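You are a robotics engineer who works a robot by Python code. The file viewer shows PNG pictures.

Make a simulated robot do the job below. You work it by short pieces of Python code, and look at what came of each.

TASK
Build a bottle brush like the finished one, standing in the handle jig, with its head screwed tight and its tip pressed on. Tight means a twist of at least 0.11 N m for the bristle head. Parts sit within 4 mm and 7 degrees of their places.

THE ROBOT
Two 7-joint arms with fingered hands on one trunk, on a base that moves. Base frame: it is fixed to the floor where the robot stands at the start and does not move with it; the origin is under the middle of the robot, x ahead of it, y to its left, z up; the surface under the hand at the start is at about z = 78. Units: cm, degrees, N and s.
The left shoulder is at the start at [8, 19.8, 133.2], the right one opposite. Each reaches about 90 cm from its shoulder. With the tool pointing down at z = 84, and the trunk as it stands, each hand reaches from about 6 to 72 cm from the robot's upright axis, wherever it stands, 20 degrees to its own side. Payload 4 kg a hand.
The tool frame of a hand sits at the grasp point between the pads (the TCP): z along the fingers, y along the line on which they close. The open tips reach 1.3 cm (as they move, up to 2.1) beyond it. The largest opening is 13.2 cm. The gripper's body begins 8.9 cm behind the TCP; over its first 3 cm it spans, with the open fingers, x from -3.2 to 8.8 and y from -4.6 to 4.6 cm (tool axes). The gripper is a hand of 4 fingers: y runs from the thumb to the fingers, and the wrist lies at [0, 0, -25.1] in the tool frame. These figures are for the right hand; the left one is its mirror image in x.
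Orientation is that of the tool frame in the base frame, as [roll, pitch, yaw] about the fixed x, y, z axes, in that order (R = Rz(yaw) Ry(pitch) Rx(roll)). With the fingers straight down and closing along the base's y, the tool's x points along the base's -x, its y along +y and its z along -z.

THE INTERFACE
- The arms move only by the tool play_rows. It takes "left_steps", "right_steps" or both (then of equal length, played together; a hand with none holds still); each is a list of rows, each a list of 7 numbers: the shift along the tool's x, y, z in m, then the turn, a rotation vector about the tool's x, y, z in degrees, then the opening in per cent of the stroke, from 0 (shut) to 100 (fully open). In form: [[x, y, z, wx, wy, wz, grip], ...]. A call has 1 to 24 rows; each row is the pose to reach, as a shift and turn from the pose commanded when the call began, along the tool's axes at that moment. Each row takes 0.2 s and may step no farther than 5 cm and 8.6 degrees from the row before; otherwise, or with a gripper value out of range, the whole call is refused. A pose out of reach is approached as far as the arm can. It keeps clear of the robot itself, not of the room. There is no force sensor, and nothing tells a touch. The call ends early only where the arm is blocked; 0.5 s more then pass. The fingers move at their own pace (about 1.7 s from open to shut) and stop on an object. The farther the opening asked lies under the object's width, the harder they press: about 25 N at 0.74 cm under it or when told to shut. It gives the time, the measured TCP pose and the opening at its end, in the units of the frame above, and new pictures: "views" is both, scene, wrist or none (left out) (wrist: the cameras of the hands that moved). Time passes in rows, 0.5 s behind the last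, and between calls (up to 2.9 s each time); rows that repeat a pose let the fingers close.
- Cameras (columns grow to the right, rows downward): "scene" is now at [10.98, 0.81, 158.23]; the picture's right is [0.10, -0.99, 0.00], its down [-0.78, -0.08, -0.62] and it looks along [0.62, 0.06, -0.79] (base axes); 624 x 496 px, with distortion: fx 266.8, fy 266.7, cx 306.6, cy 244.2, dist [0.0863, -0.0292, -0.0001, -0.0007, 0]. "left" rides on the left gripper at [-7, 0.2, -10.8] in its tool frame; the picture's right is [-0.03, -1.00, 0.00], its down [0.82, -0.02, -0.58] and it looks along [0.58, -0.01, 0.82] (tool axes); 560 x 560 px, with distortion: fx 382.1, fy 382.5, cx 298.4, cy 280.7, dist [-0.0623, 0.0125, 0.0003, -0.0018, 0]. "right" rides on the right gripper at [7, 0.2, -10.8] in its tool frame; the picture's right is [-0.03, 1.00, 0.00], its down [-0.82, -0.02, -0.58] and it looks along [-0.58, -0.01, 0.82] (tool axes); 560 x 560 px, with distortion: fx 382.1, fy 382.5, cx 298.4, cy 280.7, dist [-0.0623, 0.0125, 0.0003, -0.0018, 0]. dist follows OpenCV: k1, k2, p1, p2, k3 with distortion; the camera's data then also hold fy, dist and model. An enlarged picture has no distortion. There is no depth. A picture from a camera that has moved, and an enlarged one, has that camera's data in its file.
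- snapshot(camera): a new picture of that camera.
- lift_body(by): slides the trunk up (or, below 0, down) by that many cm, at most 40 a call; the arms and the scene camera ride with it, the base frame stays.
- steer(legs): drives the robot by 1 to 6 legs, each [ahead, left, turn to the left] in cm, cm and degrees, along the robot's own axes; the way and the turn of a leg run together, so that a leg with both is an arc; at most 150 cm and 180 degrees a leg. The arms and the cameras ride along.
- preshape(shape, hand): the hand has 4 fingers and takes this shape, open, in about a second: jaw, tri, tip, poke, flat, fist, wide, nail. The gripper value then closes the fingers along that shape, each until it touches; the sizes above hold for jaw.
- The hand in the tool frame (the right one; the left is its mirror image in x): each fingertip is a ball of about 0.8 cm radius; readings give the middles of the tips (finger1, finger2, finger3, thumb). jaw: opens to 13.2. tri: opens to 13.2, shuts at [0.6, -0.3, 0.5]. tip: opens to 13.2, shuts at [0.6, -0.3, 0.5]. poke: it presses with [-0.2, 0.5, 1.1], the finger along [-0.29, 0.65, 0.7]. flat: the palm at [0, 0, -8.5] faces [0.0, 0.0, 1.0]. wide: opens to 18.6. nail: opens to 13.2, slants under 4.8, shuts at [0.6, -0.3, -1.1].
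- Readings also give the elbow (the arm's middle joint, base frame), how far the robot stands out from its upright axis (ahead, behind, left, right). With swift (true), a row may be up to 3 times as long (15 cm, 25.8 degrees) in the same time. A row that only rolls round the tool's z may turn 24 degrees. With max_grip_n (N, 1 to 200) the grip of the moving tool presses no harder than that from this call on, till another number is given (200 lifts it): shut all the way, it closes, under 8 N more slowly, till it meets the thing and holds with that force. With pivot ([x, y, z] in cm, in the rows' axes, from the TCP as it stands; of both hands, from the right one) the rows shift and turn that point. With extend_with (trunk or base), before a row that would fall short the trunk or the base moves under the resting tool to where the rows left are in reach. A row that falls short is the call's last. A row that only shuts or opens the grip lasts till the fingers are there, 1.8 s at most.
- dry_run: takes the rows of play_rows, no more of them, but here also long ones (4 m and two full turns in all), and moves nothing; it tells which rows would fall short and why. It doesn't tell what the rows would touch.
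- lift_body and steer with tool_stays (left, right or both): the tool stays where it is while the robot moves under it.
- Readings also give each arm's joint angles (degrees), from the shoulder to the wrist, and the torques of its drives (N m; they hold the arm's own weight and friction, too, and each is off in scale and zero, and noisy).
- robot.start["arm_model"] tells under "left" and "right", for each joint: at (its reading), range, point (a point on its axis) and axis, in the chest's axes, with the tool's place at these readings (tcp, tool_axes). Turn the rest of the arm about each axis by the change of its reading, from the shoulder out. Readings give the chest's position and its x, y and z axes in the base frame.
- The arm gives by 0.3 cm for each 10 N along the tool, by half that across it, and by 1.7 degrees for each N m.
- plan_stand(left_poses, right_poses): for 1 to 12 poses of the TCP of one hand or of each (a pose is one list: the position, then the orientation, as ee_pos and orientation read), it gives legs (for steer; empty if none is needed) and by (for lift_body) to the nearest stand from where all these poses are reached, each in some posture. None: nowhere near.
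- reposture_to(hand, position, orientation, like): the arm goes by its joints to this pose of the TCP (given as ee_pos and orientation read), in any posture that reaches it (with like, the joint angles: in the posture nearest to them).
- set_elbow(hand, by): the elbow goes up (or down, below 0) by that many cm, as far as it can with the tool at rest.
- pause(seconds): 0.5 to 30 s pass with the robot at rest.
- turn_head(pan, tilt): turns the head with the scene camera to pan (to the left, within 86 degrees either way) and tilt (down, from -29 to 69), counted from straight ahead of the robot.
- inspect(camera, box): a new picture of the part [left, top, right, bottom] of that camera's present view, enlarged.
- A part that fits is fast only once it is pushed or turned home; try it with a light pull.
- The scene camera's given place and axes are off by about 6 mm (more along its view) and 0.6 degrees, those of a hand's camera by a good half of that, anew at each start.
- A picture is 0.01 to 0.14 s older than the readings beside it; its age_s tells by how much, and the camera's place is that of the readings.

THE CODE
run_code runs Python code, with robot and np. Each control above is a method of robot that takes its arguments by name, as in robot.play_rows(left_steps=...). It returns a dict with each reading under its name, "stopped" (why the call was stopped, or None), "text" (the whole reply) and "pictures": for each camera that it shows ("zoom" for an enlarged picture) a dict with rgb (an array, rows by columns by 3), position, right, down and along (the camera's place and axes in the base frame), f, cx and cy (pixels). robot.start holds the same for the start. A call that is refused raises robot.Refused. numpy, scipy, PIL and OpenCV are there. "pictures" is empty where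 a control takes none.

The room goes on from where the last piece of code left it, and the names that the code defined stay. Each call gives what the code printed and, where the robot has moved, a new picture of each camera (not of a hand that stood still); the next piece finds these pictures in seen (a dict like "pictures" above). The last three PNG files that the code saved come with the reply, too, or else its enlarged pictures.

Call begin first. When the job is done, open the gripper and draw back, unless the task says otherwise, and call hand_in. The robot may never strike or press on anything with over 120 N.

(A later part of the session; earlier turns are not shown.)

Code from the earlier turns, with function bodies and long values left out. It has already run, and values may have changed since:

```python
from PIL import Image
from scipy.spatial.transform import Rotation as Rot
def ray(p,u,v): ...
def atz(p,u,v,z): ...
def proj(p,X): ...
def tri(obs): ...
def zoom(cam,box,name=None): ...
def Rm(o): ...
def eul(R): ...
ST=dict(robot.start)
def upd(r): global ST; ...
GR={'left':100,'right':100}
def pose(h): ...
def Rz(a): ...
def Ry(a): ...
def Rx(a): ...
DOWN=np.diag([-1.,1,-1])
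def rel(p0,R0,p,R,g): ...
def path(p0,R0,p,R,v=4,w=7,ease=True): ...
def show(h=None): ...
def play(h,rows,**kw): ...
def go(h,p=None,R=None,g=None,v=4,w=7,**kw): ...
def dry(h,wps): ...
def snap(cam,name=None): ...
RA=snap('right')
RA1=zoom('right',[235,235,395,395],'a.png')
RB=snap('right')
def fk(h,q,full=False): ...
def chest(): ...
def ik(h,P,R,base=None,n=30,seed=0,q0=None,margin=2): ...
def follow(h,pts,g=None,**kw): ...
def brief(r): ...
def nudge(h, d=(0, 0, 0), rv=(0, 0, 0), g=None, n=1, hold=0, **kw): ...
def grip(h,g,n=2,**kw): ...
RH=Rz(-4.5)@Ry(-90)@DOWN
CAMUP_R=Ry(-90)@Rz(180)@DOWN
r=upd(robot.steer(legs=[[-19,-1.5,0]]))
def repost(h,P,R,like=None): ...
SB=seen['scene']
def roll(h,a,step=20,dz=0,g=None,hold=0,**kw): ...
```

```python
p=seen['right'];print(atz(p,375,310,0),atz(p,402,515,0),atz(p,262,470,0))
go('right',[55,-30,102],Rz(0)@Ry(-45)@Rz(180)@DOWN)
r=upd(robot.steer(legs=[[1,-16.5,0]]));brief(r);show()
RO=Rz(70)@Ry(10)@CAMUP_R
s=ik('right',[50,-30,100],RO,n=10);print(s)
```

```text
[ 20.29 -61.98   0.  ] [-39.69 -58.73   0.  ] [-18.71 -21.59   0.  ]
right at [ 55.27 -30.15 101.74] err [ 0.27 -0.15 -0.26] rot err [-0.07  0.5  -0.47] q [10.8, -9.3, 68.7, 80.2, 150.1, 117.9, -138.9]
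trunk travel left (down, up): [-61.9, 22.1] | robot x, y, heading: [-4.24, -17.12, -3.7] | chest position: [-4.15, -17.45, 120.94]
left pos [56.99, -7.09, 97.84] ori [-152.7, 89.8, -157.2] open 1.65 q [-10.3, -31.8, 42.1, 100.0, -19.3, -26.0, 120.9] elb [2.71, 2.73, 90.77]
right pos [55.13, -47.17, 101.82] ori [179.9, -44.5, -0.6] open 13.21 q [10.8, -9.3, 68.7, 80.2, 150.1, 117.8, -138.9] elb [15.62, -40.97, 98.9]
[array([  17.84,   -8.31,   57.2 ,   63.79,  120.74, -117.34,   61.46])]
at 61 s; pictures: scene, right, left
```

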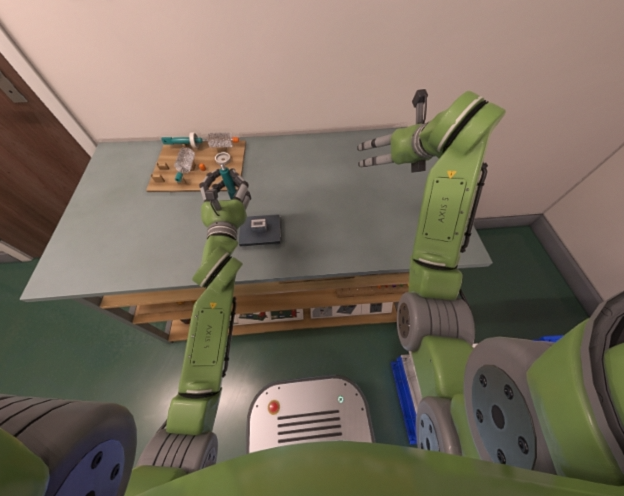

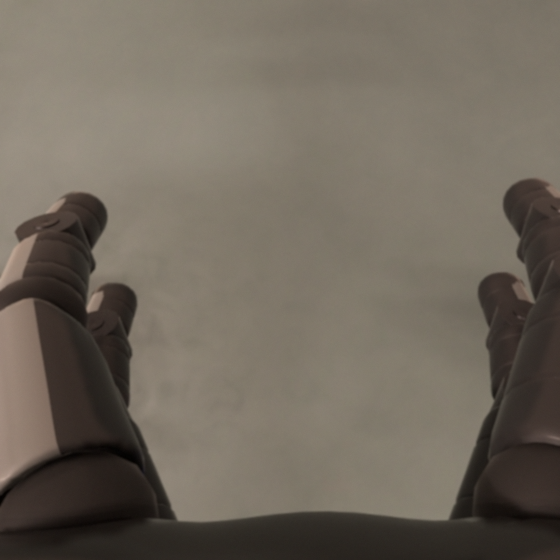

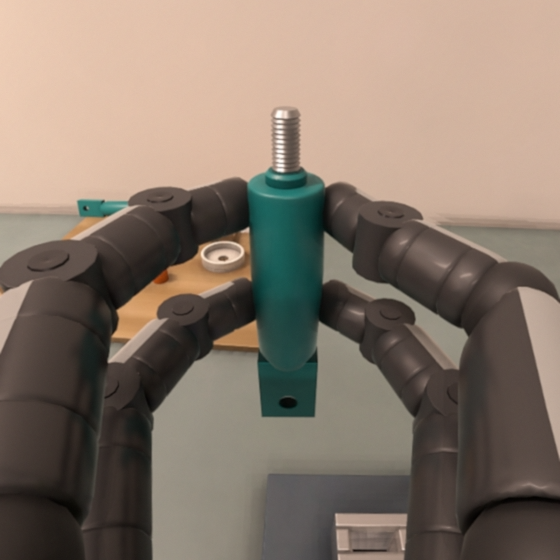

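```python
repost('right',[50,-36,103],RO,like=[18,-8,57,64,121,-117,61])
go('left',[55,-11.4,101],RH,v=3)
r=upd(robot.lift_body(by=-6));brief(r);show()
```

```text
trunk travel left (down, up): [-61.9, 22.1] | robot x, y, heading: [-4.24, -17.11, -3.7] | chest position: [-4.09, -17.46, 121.25]
right pos [50.03, -36.06, 103.05] ori [179.3, -80.3, 70.8] open 13.22 q [25.2, -7.1, 72.3, 43.8, 128.8, -127.1, 62.4] elb [15.45, -44.79, 100.94]
left at [ 55.08 -11.55 100.97] err [ 0.08 -0.15 -0.03] rot err [-0.06  0.08 -0.1 ] q [-20.4, -28.0, 37.3, 107.8, -28.2, -38.4, 133.3]
trunk travel left (down, up): [-55.9, 28.1] | robot x, y, heading: [-4.24, -17.11, -3.7] | chest position: [-3.97, -17.38, 115.45]
left pos [54.96, -11.59, 95.09] ori [-130.8, 89.8, -135.3] open 1.64 q [-20.5, -28.5, 38.0, 107.2, -28.8, -38.1, 133.8] elb [3.72, 2.79, 84.64]
right pos [50.11, -36.04, 97.03] ori [179.3, -80.3, 70.9] open 13.22 q [25.1, -6.7, 70.8, 45.4, 128.9, -127.2, 63.0] elb [15.09, -44.7, 94.78]
at 69 s; pictures: scene, right, left
```

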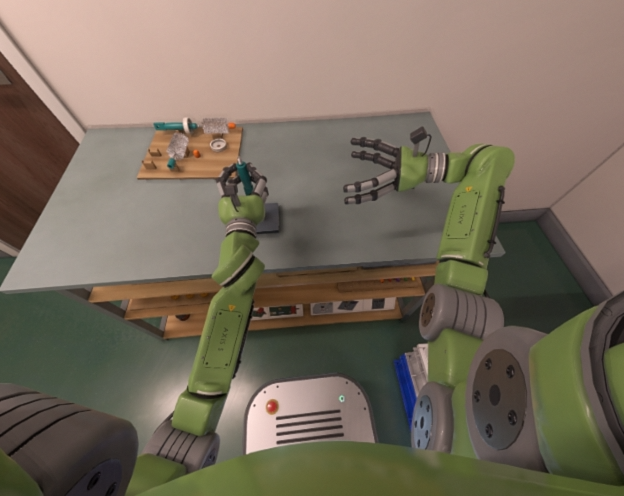

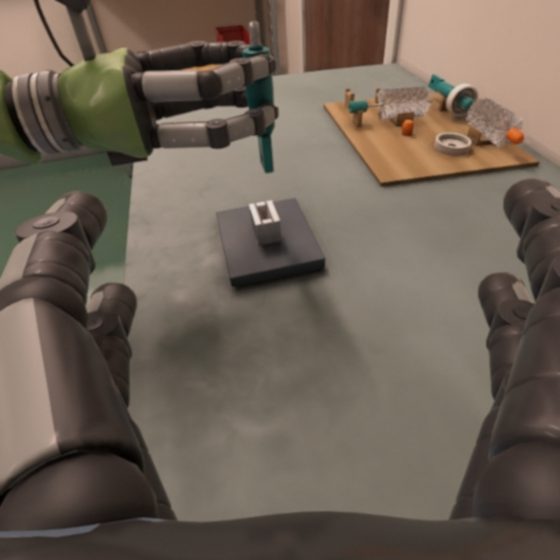

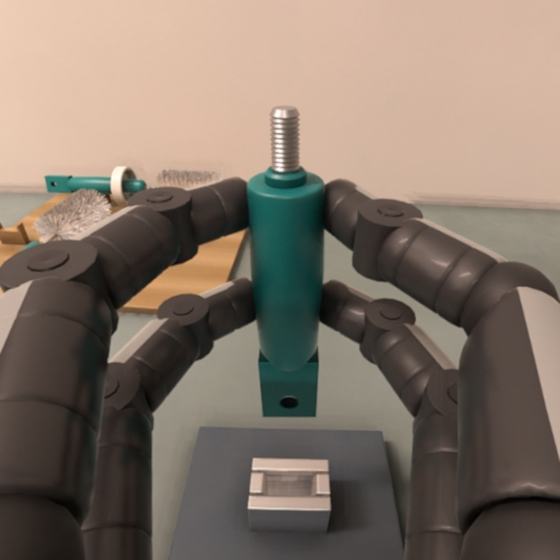

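```python
go('right',[53.3,-26,89],Rz(82)@Ry(5)@CAMUP_R,v=3)
go('left',[54.3,-11.4,91],RH,v=1.5)
Ra=zoom('right',[200,20,400,300],'a.png')
La=zoom('left',[210,330,370,490],'b.png')
```

```text
right at [ 53.38 -26.03  88.95] err [ 0.08 -0.03 -0.05] rot err [-0.15  0.29 -0.01] q [11.8, 7.4, 51.8, 33.6, 126.6, -121.0, 43.7]
left at [ 54.28 -11.39  90.96] err [-0.02  0.01 -0.04] rot err [ 0.27 -0.42 -0.1 ] q [-21.0, -28.0, 30.7, 107.1, -40.0, -32.1, 142.4]
at 72 s; pictures: scene, right, left, a.png, b.png
```

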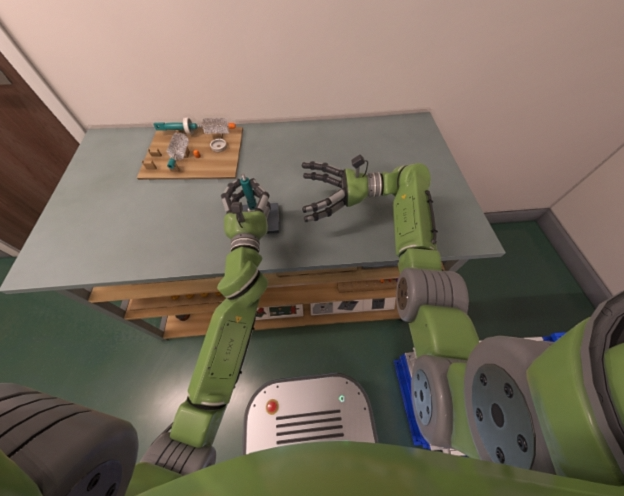

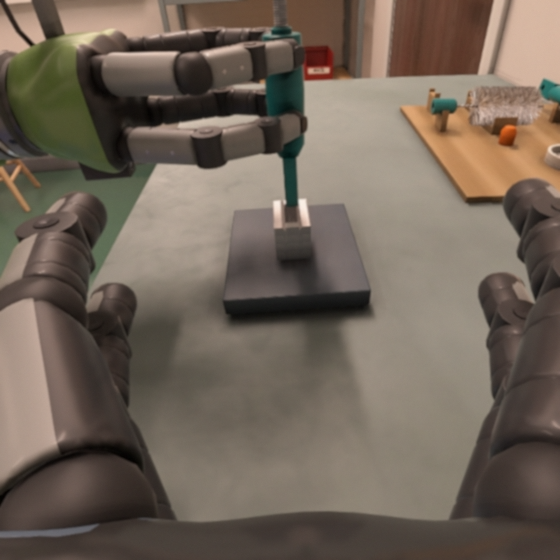

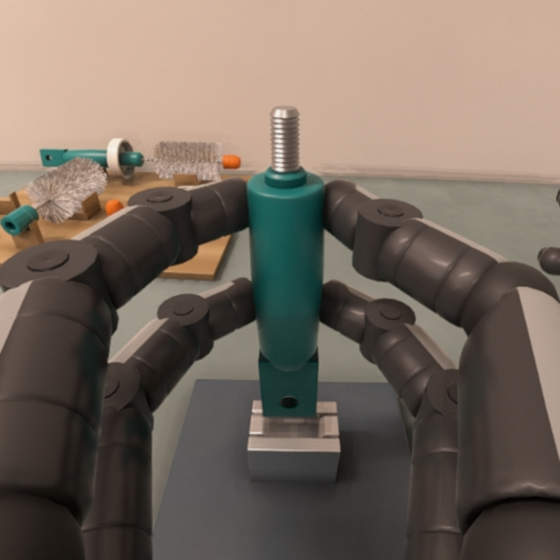

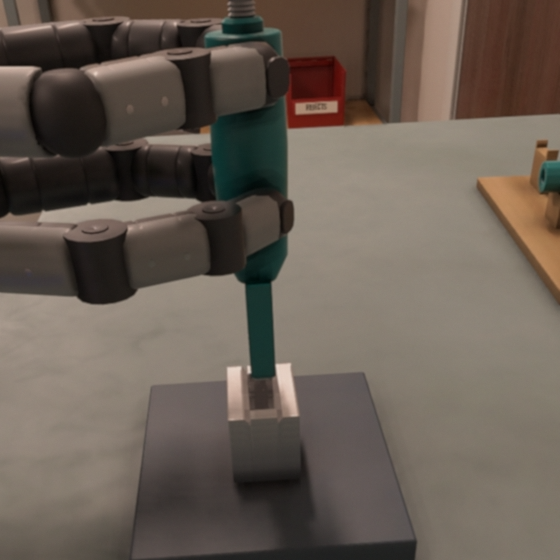

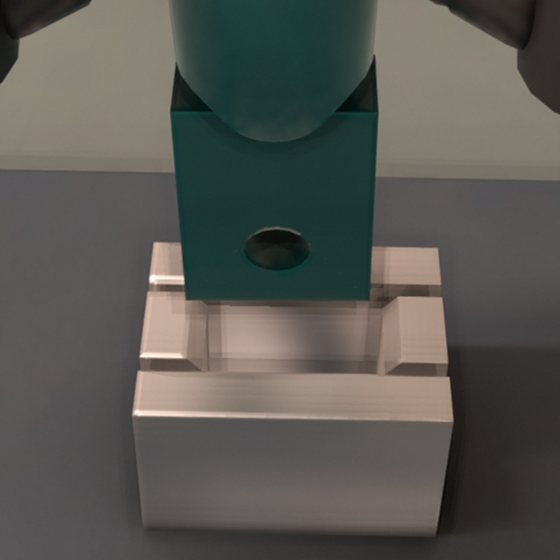

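```python
Ra2=zoom('right',[240,140,340,270],'a.png')
J=np.array([atz(La,*uv,82.05) for uv in [(134,415),(453,422),(440,249),(153,243)]]);print(J,J.mean(0))
print('yaw',np.degrees(np.arctan2((J[0]-J[1])[0],(J[0]-J[1])[1]))*-1, -np.degrees(np.arctan2((J[3]-J[2])[0],(J[3]-J[2])[1])))
def atplane(p,u,v,P0,n):
    o,d=ray(p,u,v);n=np.array(n,float);return o+d*((np.array(P0)-o)@n)/(d@n)
n=Rz(-4.5)@[1,0,0]
for uv in [(187,299),(370,299),(172,111),(377,111)]: print(atplane(La,*uv,[54.28+0.5-0.5,-11.4,84],n))
```

```text
[[ 53.17  -9.13  82.05]
 [ 52.8  -13.25  82.05]
 [ 55.47 -13.51  82.05]
 [ 55.84  -9.32  82.05]] [ 54.32 -11.3   82.05]
yaw -5.126553610102951 -5.023220991275929
[54.4  -9.84 82.69]
[ 54.21 -12.3   82.75]
[54.41 -9.77 86.33]
[ 54.22 -12.2   86.38]
at 72 s; pictures: a.png
```

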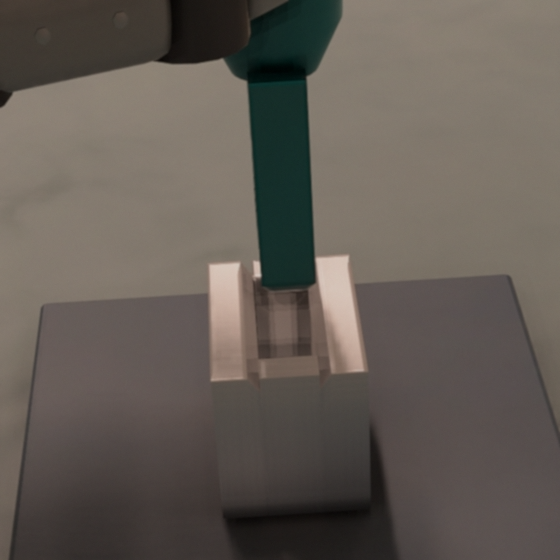

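```python
T1=tri([(La,370,299),(Ra2,262,288)]);T2=tri([(La,377,111),(Ra2,248,81)])
Js=[tri([(La,*a),(Ra2,*b)]) for a,b in [((134,415),(209,265)),((453,422),(213,379)),((440,249),(367,372)),((153,243),(349,257))]]
print(T1,T2);print(Js);Jc=np.mean([j[0] for j in Js],0);print(Jc)
m=Rz(-4.5)@[0,1,0]
print('tang far-right bottom',atplane(Ra2,315,286,T1[0],m),'top',atplane(Ra2,307,80,T2[0],m))
print('tang near-left bottom',atplane(La,187,299,T1[0],n),atplane(La,172,111,T2[0],n))
```

```text
(array([ 54.22, -12.24,  82.99]), [0.1517770799624365, 0.15177707996245646]) (array([ 54.23, -12.17,  86.53]), [0.11404731241391158, 0.1140473124139057])
[(array([53.53, -9.06, 81.77]), [0.17457007644532993, 0.17457007644532663]), (array([ 53.14, -13.23,  81.92]), [0.23997657195645733, 0.23997657195648145]), (array([ 55.75, -13.52,  81.95]), [0.1621007378053291, 0.1621007378053207]), (array([56.18, -9.28, 81.8 ]), [0.114642219592802, 0.11464221959280617])]
[ 54.65 -11.27  81.86]
tang far-right bottom [ 55.21 -12.32  83.08] top [ 55.21 -12.25  86.58]
tang near-left bottom [54.4  -9.84 82.69] [54.42 -9.77 86.32]
at 72 s; pictures: none, as the robot has not moved
```

```python
JR=np.array([atz(Ra2,*uv,82.05) for uv in [(209,265),(213,379),(367,372),(349,257)]]);print(JR,JR.mean(0))
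tb=(atplane(Ra2,262,288,T1[0],m)+atplane(Ra2,315,286,T1[0],m))/2
tt=(atplane(Ra2,248,81,T1[0],m)+atplane(Ra2,307,80,T1[0],m))/2
print('x offset',(tb-JR.mean(0))@n,(tt-JR.mean(0))@n,tb,tt)
print('stud side view',atplane(Ra,241,8,Jc,m),atplane(Ra,243,35,Jc,m))
Lb=zoom('left',[220,90,350,220])
Image.fromarray(Lb['rgb']).save('a.png')
L=snap('left')
print('stud front view',atplane(L,285,110,[54.75,-11.3,90],n),atplane(L,286,178,[54.75,-11.3,90],n))
print(pose('left'))
```

```text
[[ 53.66  -9.36  82.05]
 [ 53.35 -13.21  82.05]
 [ 55.87 -13.49  82.05]
 [ 56.22  -9.59  82.05]] [ 54.77 -11.41  82.05]
x offset 0.0686779231112341 0.04990083290866409 [ 54.77 -12.28  83.09] [ 54.75 -12.28  86.63]
stud side view [ 54.75 -11.28  94.14] [ 54.77 -11.28  93.51]
stud front view [ 54.78 -10.86  95.85] [ 54.78 -10.89  93.9 ]
(array([ 54.28, -11.39,  90.96]), array([[ 0.01,  0.08,  1.  ],
       [ 0.  ,  1.  , -0.08],
       [-1.  ,  0.01,  0.01]]))
at 72 s; pictures: a.png
```

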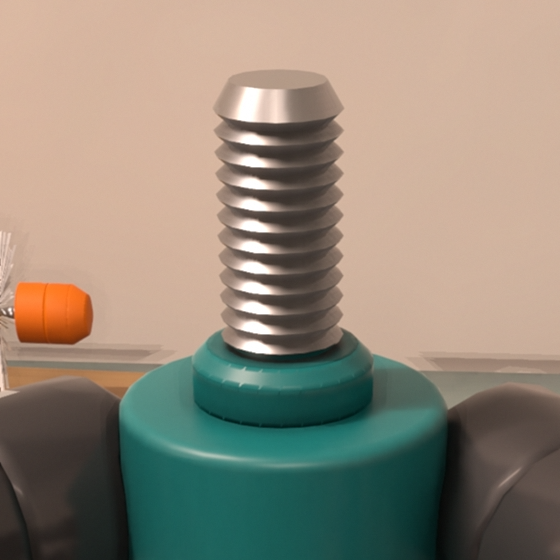

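```python
nudge('left',(-0.09,-0.35,0),rv=(0.9,0,-0.5),n=2)
nudge('left',(0,0,-0.7),n=2);show('left')
Ra=zoom('right',[240,140,340,270],'a.png')
La=zoom('left',[210,330,370,490],'b.png')
print(ST['left_joint torques'])
```

```text
left pos [54.17, -11.83, 90.34] ori [73.7, 88.9, 68.7] open 1.64 q [-21.3, -27.5, 29.5, 106.6, -41.7, -31.1, 143.1] elb [1.93, 3.43, 84.03]
[0.67, 5.26, 9.36, 7.65, -0.21, 0.48, 0.08]
at 73 s; pictures: scene, left, a.png, b.png
```

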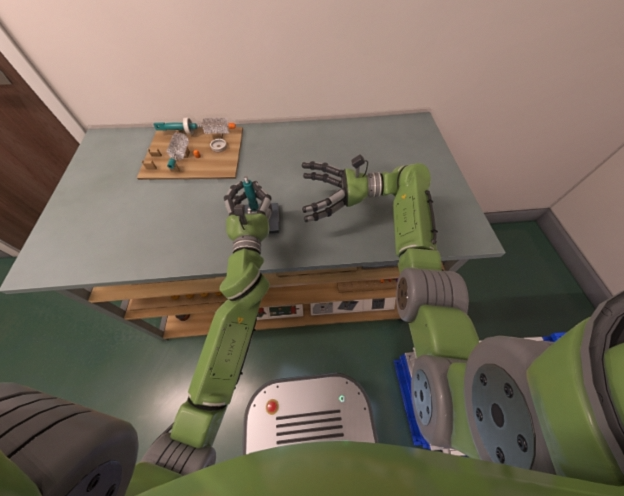

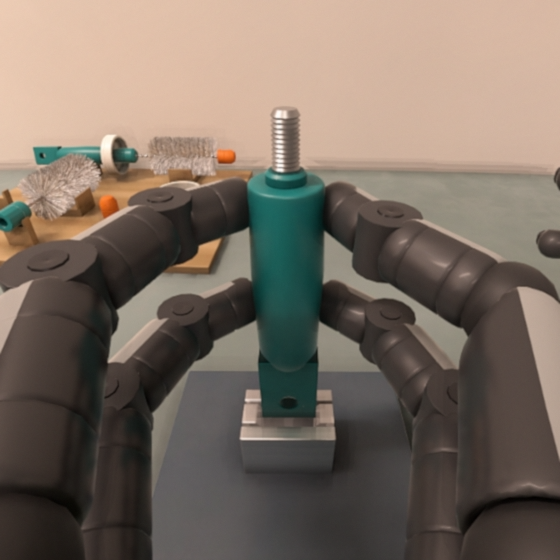

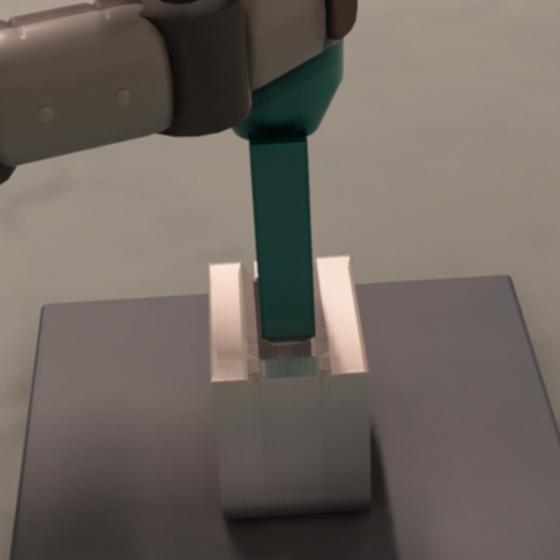

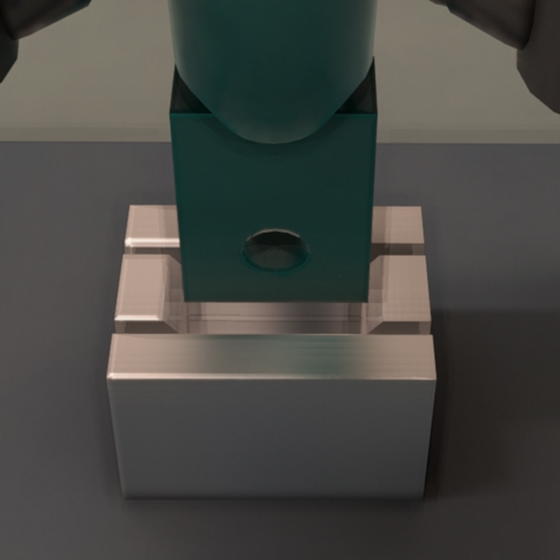

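```python
for i in range(3):
    nudge('left',(0,0,-0.8),n=2)
    print(ST['left_ee_pos'],ST['left_joint torques'])
Ra=zoom('right',[240,140,340,270],'a.png')
La=zoom('left',[210,300,370,460],'b.png')
```

```text
[54.24, -11.67, 89.69] [0.62, 5.93, 8.94, 7.58, -0.32, 0.7, 0.21]
[54.27, -11.74, 88.77] [0.56, 5.6, 8.47, 7.42, -0.31, 0.66, 0.21]
[54.21, -11.82, 87.98] [0.46, 5.95, 8.85, 8.02, -0.33, 0.68, 0.2]
at 76 s; pictures: scene, left, a.png, b.png
```

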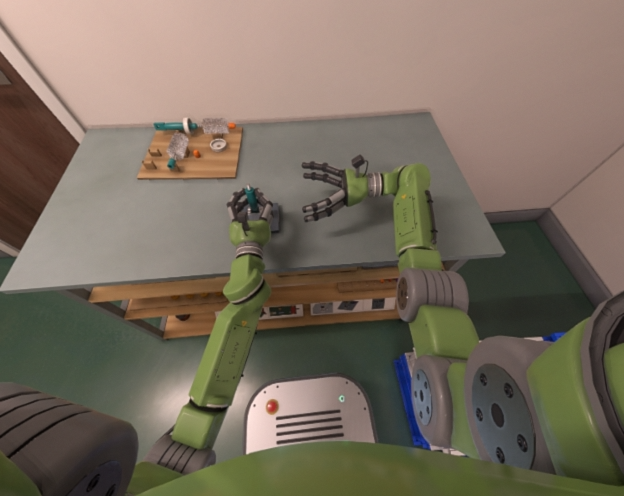

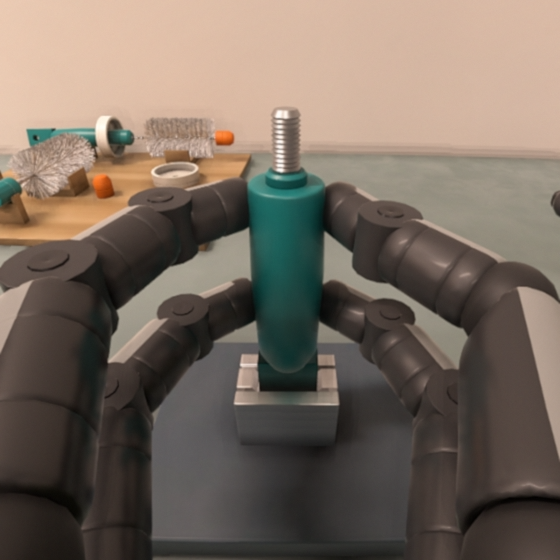

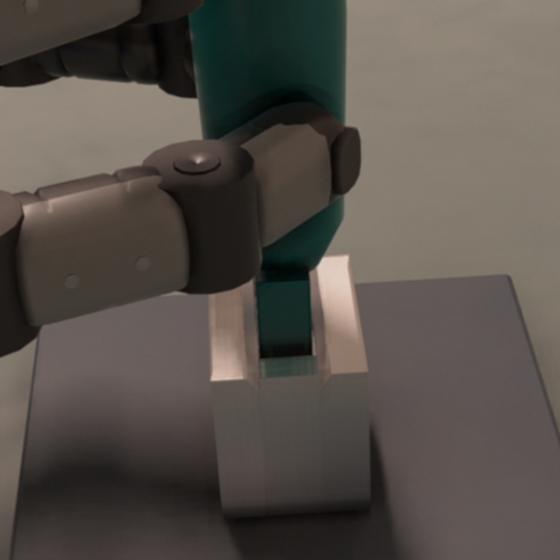

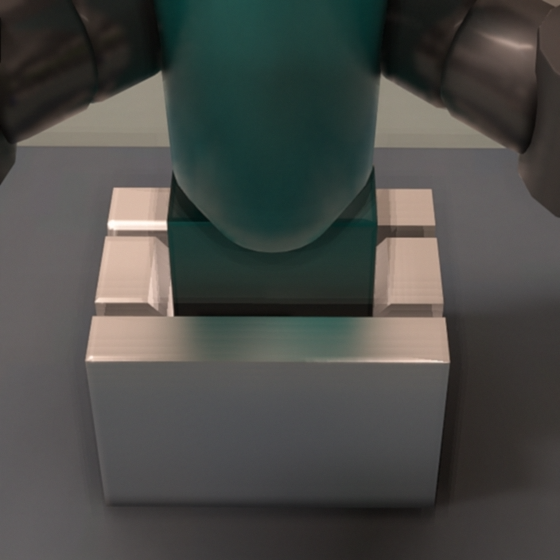

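```python
def jac(h):
    q=np.array(ST[h+'_joint angles'],float);c,C=chest();P0,R0=fk(h,q);Jm=np.zeros((6,7))
    for i in range(7):
        d=q.copy();d[i]+=0.01;P,R=fk(h,d)
        Jm[:3,i]=C@(P-P0)/100/np.radians(.01);Jm[3:,i]=C@Rot.from_matrix(R@R0.T).as_rotvec()/np.radians(.01)
    return Jm
def tau(h): return np.array(ST[h+'_joint torques'],float)
SIG=np.array([.2,.35,.25,.2,.08,.08,.06])
def force(h,t0):
    # force that the hand exerts (base axes), from the change of torques
    A=jac(h)[:3].T/SIG[:,None]
    return np.linalg.lstsq(A,(tau(h)-t0)/SIG,rcond=None)[0]
t0=tau('left')
for i in range(5):
    nudge('left',(0,0,-0.3),n=1)
    F=force('left',t0);print(ST['left_ee_pos'],ST['left_joint torques'],F)
    if F[2]<-4: break
Ra=zoom('right',[240,140,340,270],'a.png')
La=zoom('left',[210,300,370,460],'b.png')
```

```text
[54.29, -11.71, 87.48] [0.49, 5.67, 8.6, 7.41, -0.31, 0.6, 0.21] [ 1.   -0.14 -0.86]
[54.19, -11.82, 87.36] [0.5, 4.86, 7.62, 6.73, -0.1, 0.54, 0.19] [ 0.65 -0.33 -2.33]
[54.16, -11.81, 87.34] [0.15, 2.73, 5.17, 4.18, 0.3, 0.2, 0.22] [ 1.08 -1.05 -6.9 ]
at 77 s; pictures: scene, left, a.png, b.png
```

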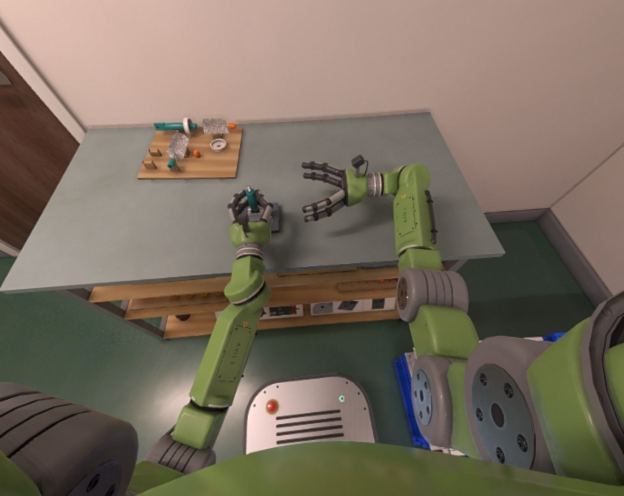

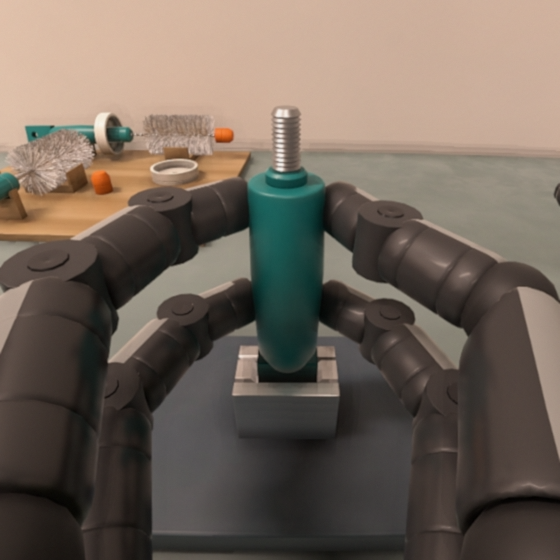

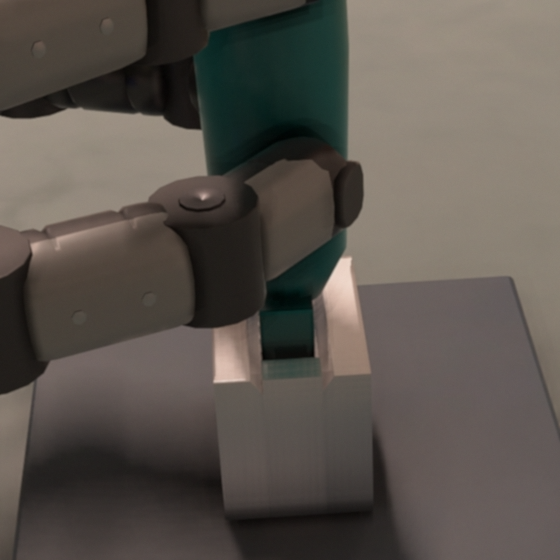

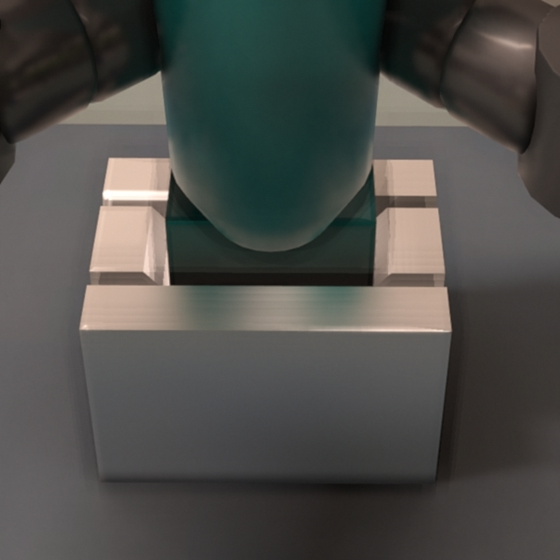

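```python
nudge('left',(0,0,0.25))
grip('left',50,n=2)
nudge('left',(-4,0.3,1),n=3)
nudge('left',(0,0,3),n=2)
Ra=zoom('right',[180,0,400,280],'a.png')
La=zoom('left',[170,60,400,420],'b.png');show()
```

```text
left opening 6.5 tips [[-1.78, 4.1, 0.51], [1.83, 3.96, 0.59], [1.84, -3.91, 0.51], [-1.84, -4.08, 0.5]]
left pos [50.36, -11.72, 91.21] ori [76.1, 88.9, 70.8] open 6.56 q [-25.3, -32.7, 27.8, 114.5, -44.8, -35.2, 147.4] elb [-1.03, 5.3, 84.35]
right pos [53.24, -26.17, 88.7] ori [-177.1, -84.9, 78.9] open 13.22 q [11.8, 7.1, 52.1, 33.8, 126.5, -120.9, 43.8] elb [20.04, -42.63, 93.31]
at 81 s; pictures: scene, left, a.png, b.png
```

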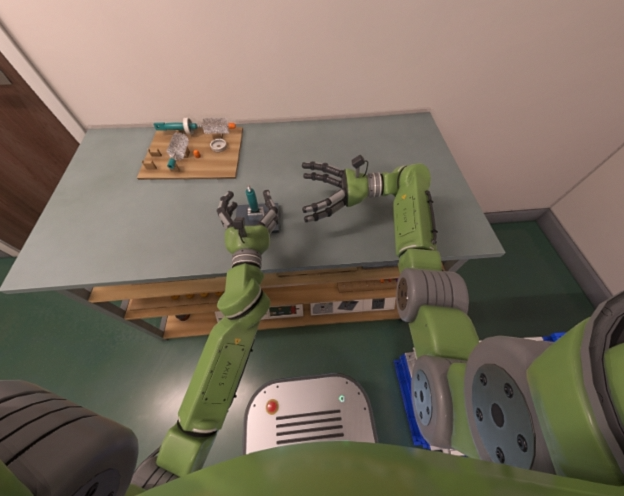

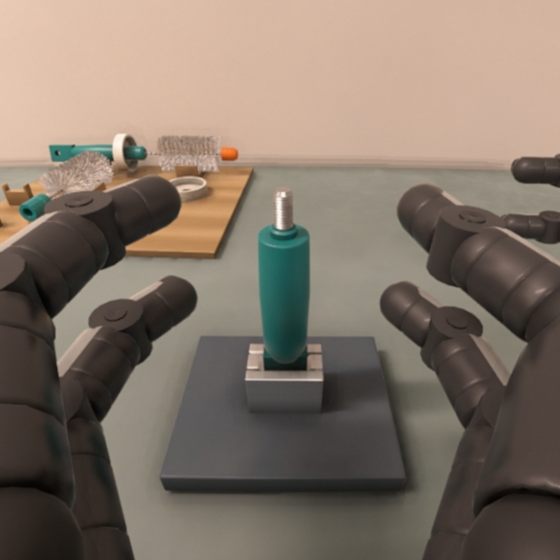

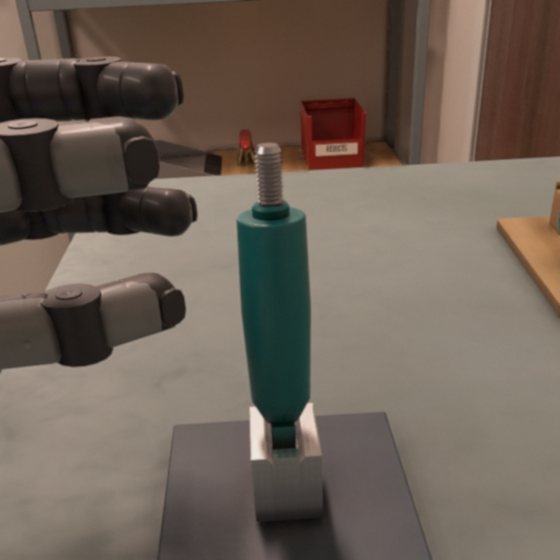

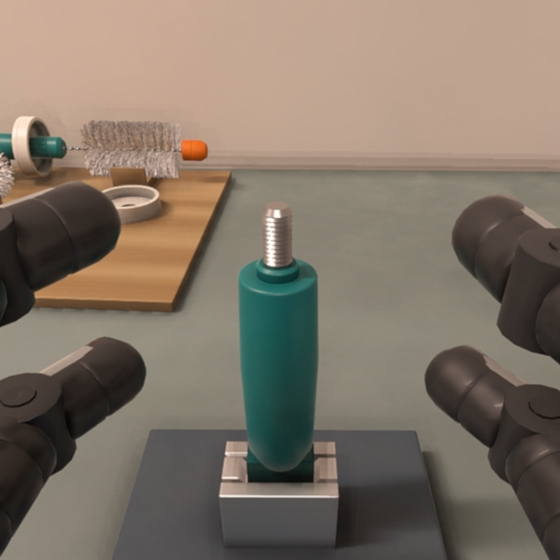

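```python
print('stud top',tri([(Ra,268,146),(La,277,205)]),'boss',tri([(Ra,271,205),(La,278,264)]))
print('R only',atplane(Ra,268,146,[54.7,-11.3,0],m),'L only',atplane(La,277,205,[54.45,-11.3,0],n))
go('left',[50.3,-6,101],RH,v=3)
go('left',[58,6,99],Rz(-4.5)@Ry(-35)@DOWN,v=3,w=6)
show()
for b in [(15,-17,-3.7,115),(16,-17,-3.7,113),(13,-15,-25,115)]:
    print(b,ik('left',[87.55,-0.65,80.05],Rz(-4.5)@DOWN,b,n=6),ik('left',[87.55,-0.65,85],Rz(-4.5)@DOWN,b,n=6))
```

```text
stud top (array([ 54.76, -11.4 ,  91.94]), [0.025849374905687537, 0.025849374905682204]) boss (array([ 54.74, -11.39,  90.23]), [0.08904790984413219, 0.08904790984415292])
R only [ 54.78 -11.31  91.95] L only [ 54.44 -11.39  92.04]
left at [ 50.1   -5.81 101.02] err [-0.2   0.19  0.02] rot err [0.08 0.05 0.2 ] q [-12.2, -42.1, 46.3, 121.0, -8.8, -42.7, 117.1]
left at [57.95  6.14 98.96] err [-0.05  0.14 -0.04] rot err [-0.07  0.21  0.34] q [11.9, -4.0, 84.3, 58.7, 55.7, -131.9, 130.0]
left pos [57.95, 6.14, 98.96] ori [-179.9, 34.8, 175.9] open 6.56 q [11.9, -4.0, 84.3, 58.7, 55.7, -131.9, 130.0] elb [20.87, 4.46, 99.05]
right pos [53.34, -26.13, 88.73] ori [-177.0, -84.7, 78.7] open 13.22 q [11.9, 6.7, 52.6, 34.2, 126.6, -120.9, 44.3] elb [19.64, -42.47, 92.94]
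(15, -17, -3.7, 115) [array([   1.14,   70.21,   -1.54,   25.37,   38.35, -115.38,  126.41]), array([   1.12,   70.57,   -2.62,   26.31,  141.5 ,  115.7 , -130.43])] [array([   1.14,   69.07,    4.6 ,   27.41,   44.62, -126.23,  132.67]), array([   1.13,   69.63,    2.7 ,   29.2 ,  134.93,  126.98, -137.  ])]
(16, -17, -3.7, 113) [array([   1.1 ,   61.39,    9.8 ,   29.58,   44.31, -125.73,  132.41]), array([   1.08,   62.23,    6.89,   32.37,  134.97,  126.92, -136.92])] [array([   1.1 ,   62.49,   16.34,   26.42,   49.18, -133.26,  137.28]), array([   1.09,   63.06,   13.73,   29.31,  129.78,  134.8 , -142.11])]
(13, -15, -25, 115) [array([  24.81,   42.53,   32.3 ,   28.29,   46.73, -129.58,  132.43]), array([  24.8 ,   43.04,   29.73,   31.3 ,  132.18,  131.22, -142.1 ])] [array([  24.81,   44.26,   38.71,   24.23,   51.62, -136.79,  137.32]), array([  24.8 ,   44.42,   37.4 ,   25.96,  127.58,  137.89, -146.71])]
at 85 s; pictures: scene, left
```

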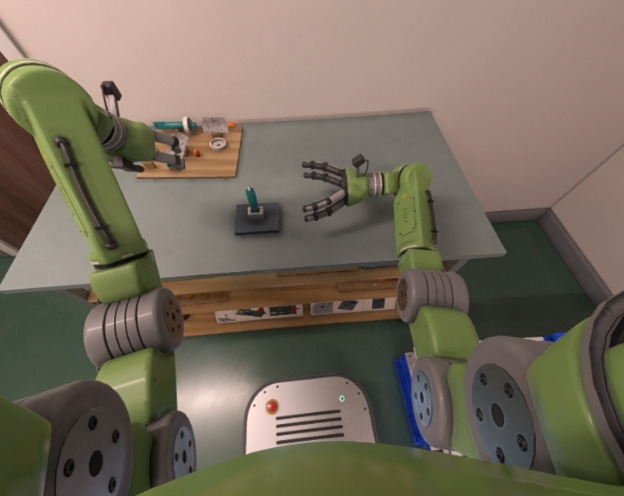

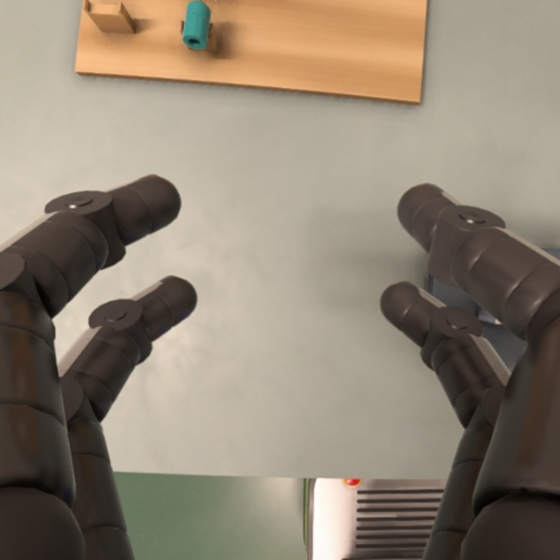

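```python
go('right',[50,-33,95],Rz(70)@Ry(10)@CAMUP_R,v=3)
r=upd(robot.steer(legs=[[19.5,1.5,0]]));brief(r);show()
go('left',[81,-0.3,90],Rz(-4.5)@Ry(-20)@DOWN,g=60,v=3,w=5)
Ga=zoom('left',[190,0,410,220],'a.png')
go('left',[87.4,-0.65,86],Rz(-4.5)@DOWN,g=60,v=2,w=4)
Gb=zoom('left',[170,70,430,330],'b.png')
```

```text
right at [ 49.92 -32.96  95.14] err [-0.08  0.04  0.14] rot err [-0.06  0.12 -0.11] q [21.7, -11.1, 70.7, 49.3, 124.0, -121.9, 59.7]
trunk travel left (down, up): [-56.1, 27.9] | robot x, y, heading: [15.09, -17.25, -3.9] | chest position: [15.16, -17.1, 115.2]
left pos [77.24, 6.24, 98.92] ori [-179.9, 34.9, 175.6] open 6.56 q [11.9, -4.0, 84.2, 58.7, 55.6, -131.8, 130.0] elb [40.0, 4.2, 99.1]
right pos [69.23, -32.86, 95.06] ori [-179.6, -79.8, 69.8] open 13.22 q [21.6, -11.1, 70.7, 49.2, 124.2, -122.0, 59.7] elb [33.69, -43.14, 93.34]
left at [81.1  -0.32 89.92] err [ 0.1  -0.02 -0.08] rot err [-0.  -0.   0.2] q [2.0, 11.3, 71.4, 40.2, 47.1, -128.7, 134.1]
left at [87.26 -0.95 85.97] err [-0.14 -0.3  -0.03] rot err [ 0.03  0.4  -0.1 ] q [1.4, 65.1, 21.7, 11.7, 42.3, -122.4, 130.3]
at 92 s; pictures: scene, right, left, a.png, b.png
```

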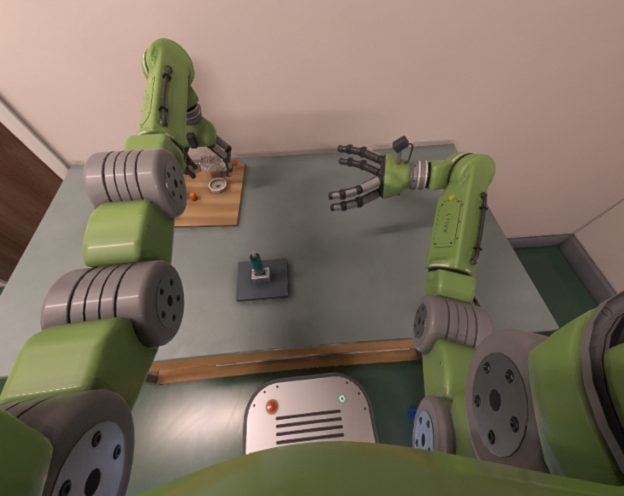

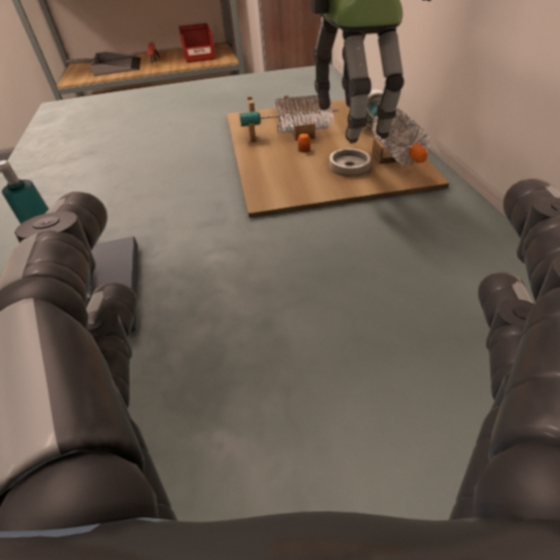

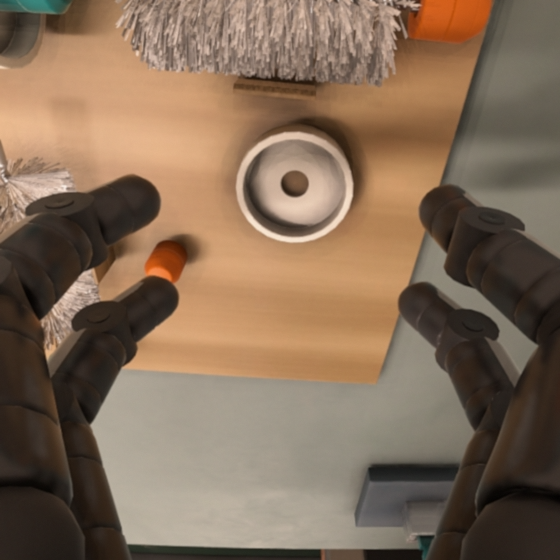

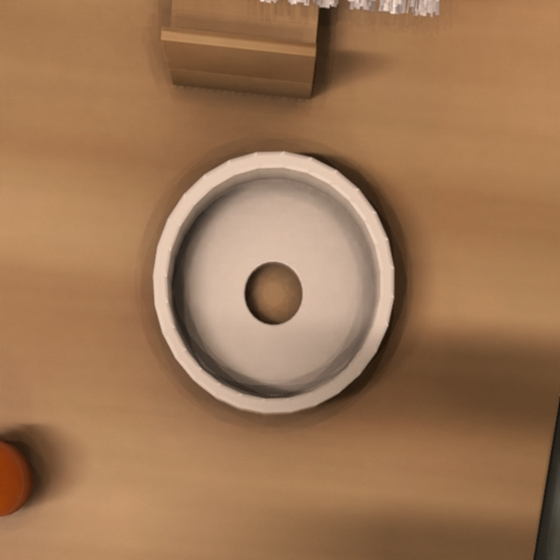

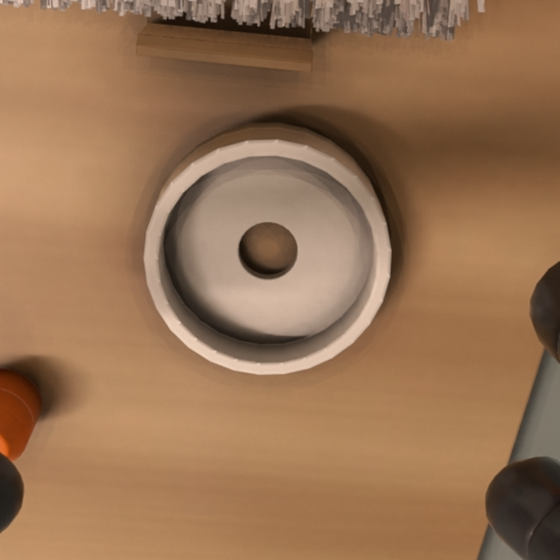

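```python
print(tri([(Ga,274,293),(Gb,268,250),(RA1,236,165)]),tri([(Ga,274,293),(Gb,268,250)]))
print('rim centre',tri([(Ga,274,283),(Gb,268,257),(RA1,236,182)]))
for z in (79.0,):print(atz(Ga,274,293,z),atz(Gb,268,250,z))
Rg=zoom('right',[300,80,440,190],'a.png')
print('rim',atz(Gb,145,258,79.9),atz(Gb,391,256,79.9),atz(Gb,268,140,79.9),atz(Gb,268,374,79.9))
P=atz(Gb,272,140,79.9);print('bottom edge',atplane(Gb,273,124,P,[1,0,0]))
print('board corner',tri([(seen['left'],378,383),(RB,39,116)]),tri([(seen['left'],378,383),(RA,217,116)]))
```

```text
(array([87.55, -0.76, 79.06]), [0.13028458612658086, 0.05683819358526915, 0.12430540182057902]) (array([87.6 , -0.82, 79.34]), [0.029732918560303866, 0.029732918560299335])
rim centre (array([87.65, -0.77, 79.7 ]), [0.13168010837011382, 0.062239650719996195, 0.12173563374985781])
[87.65 -0.86 79.  ] [87.47 -0.78 79.  ]
rim [87.78  1.9  79.9 ] [87.54 -3.5  79.9 ] [90.13 -0.94 79.9 ] [84.71 -0.63 79.9 ]
bottom edge [90.12 -1.04 78.61]
board corner (array([72.58, -5.59, 78.96]), [0.29432749150178344, 0.29432749150177995]) (array([72.46, -5.65, 79.04]), [0.19023453922134223, 0.19023453922134037])
at 92 s; pictures: a.png
```

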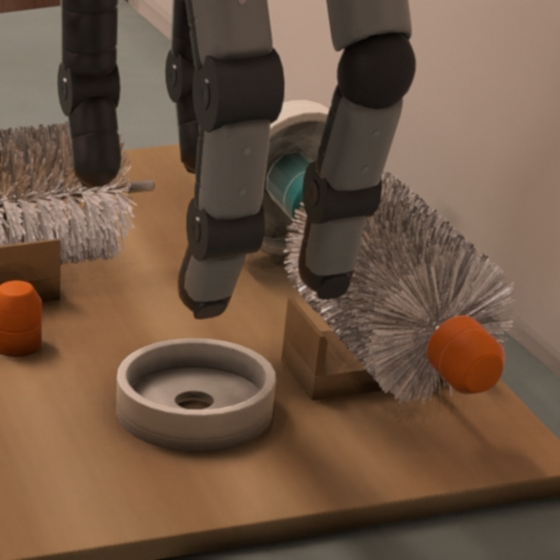

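```python
go('left',[87.58,-0.79,82],Rz(-4.5)@DOWN,g=52,v=1.5)
t0=tau('left')
go('left',[87.58,-0.79,80.35],Rz(-4.5)@DOWN,g=52,v=0.6)
print(force('left',t0),ST['left_fingertips'])
Rg=zoom('right',[300,100,420,200],'a.png')
Gc=zoom('left',[130,100,470,400],'b.png')
```

```text
left at [87.53 -0.56 82.22] err [-0.05  0.23  0.22] rot err [-0.04 -0.5  -0.1 ] q [1.7, 62.9, 17.2, 17.3, 40.6, -119.3, 128.2]
left at [87.8  -0.74 80.37] err [0.22 0.05 0.02] rot err [ 0.12  0.19 -0.1 ] q [1.4, 66.2, 11.1, 16.8, 38.3, -115.4, 126.2]
[-0.49 -0.4  -0.17] [[-1.77, 4.19, 0.5], [1.78, 4.24, 0.48], [1.77, -4.23, 0.48], [-1.82, -4.15, 0.48]]
at 95 s; pictures: scene, left, a.png, b.png
```

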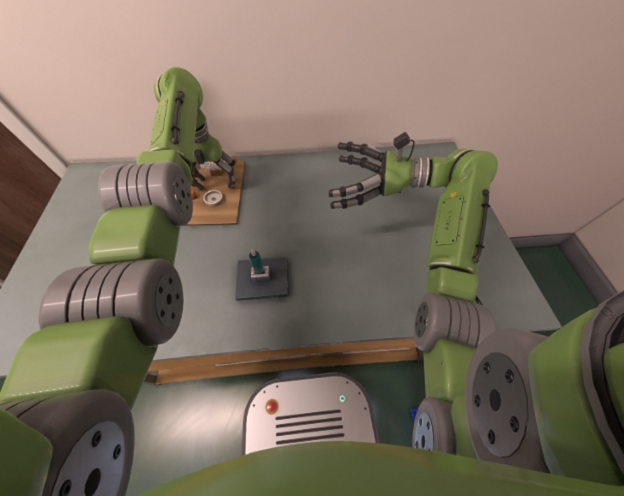

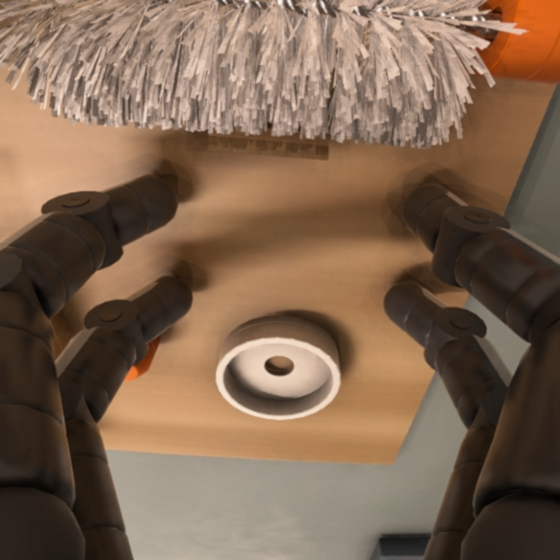

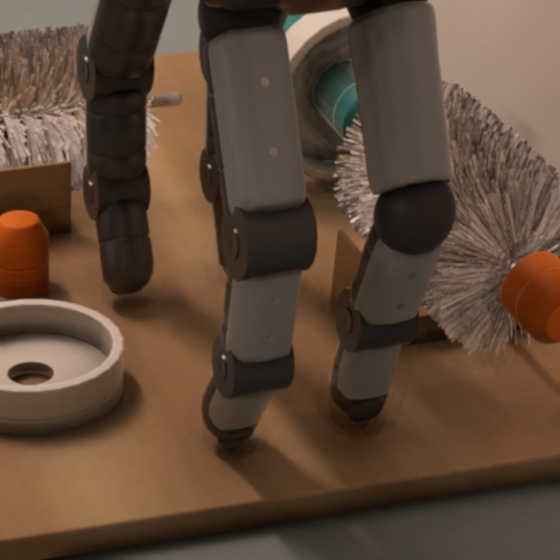

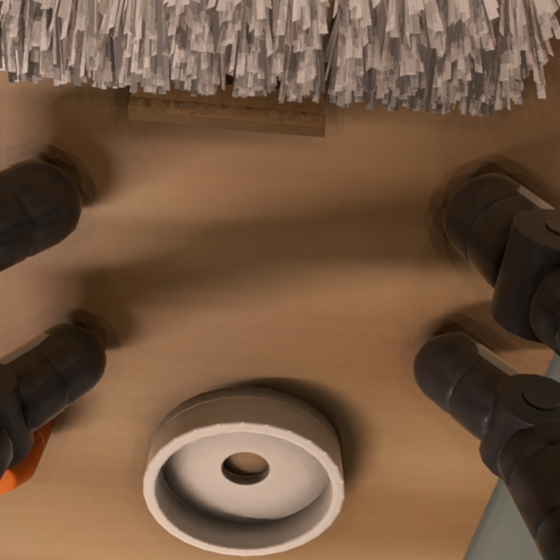

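```python
print('guard now',atz(Gc,245,468,79.25))
go('left',[87.6,-0.79,86],Rz(-4.5)@DOWN,g=52,v=2)
Gd=snap('left');Gd_z=zoom('left',[190,200,410,420],'a.png')
S1=zoom('scene',[150,140,270,235],'b.png')
Rg=zoom('right',[220,70,450,230],'c.png')
```

```text
guard now [81.59  0.44 79.25]
left at [87.3  -0.97 85.91] err [-0.3  -0.18 -0.09] rot err [ 0.01  0.1  -0.1 ] q [1.3, 64.5, 21.3, 14.9, 44.0, -125.4, 132.1]
at 96 s; pictures: scene, left, a.png, b.png, c.png
```

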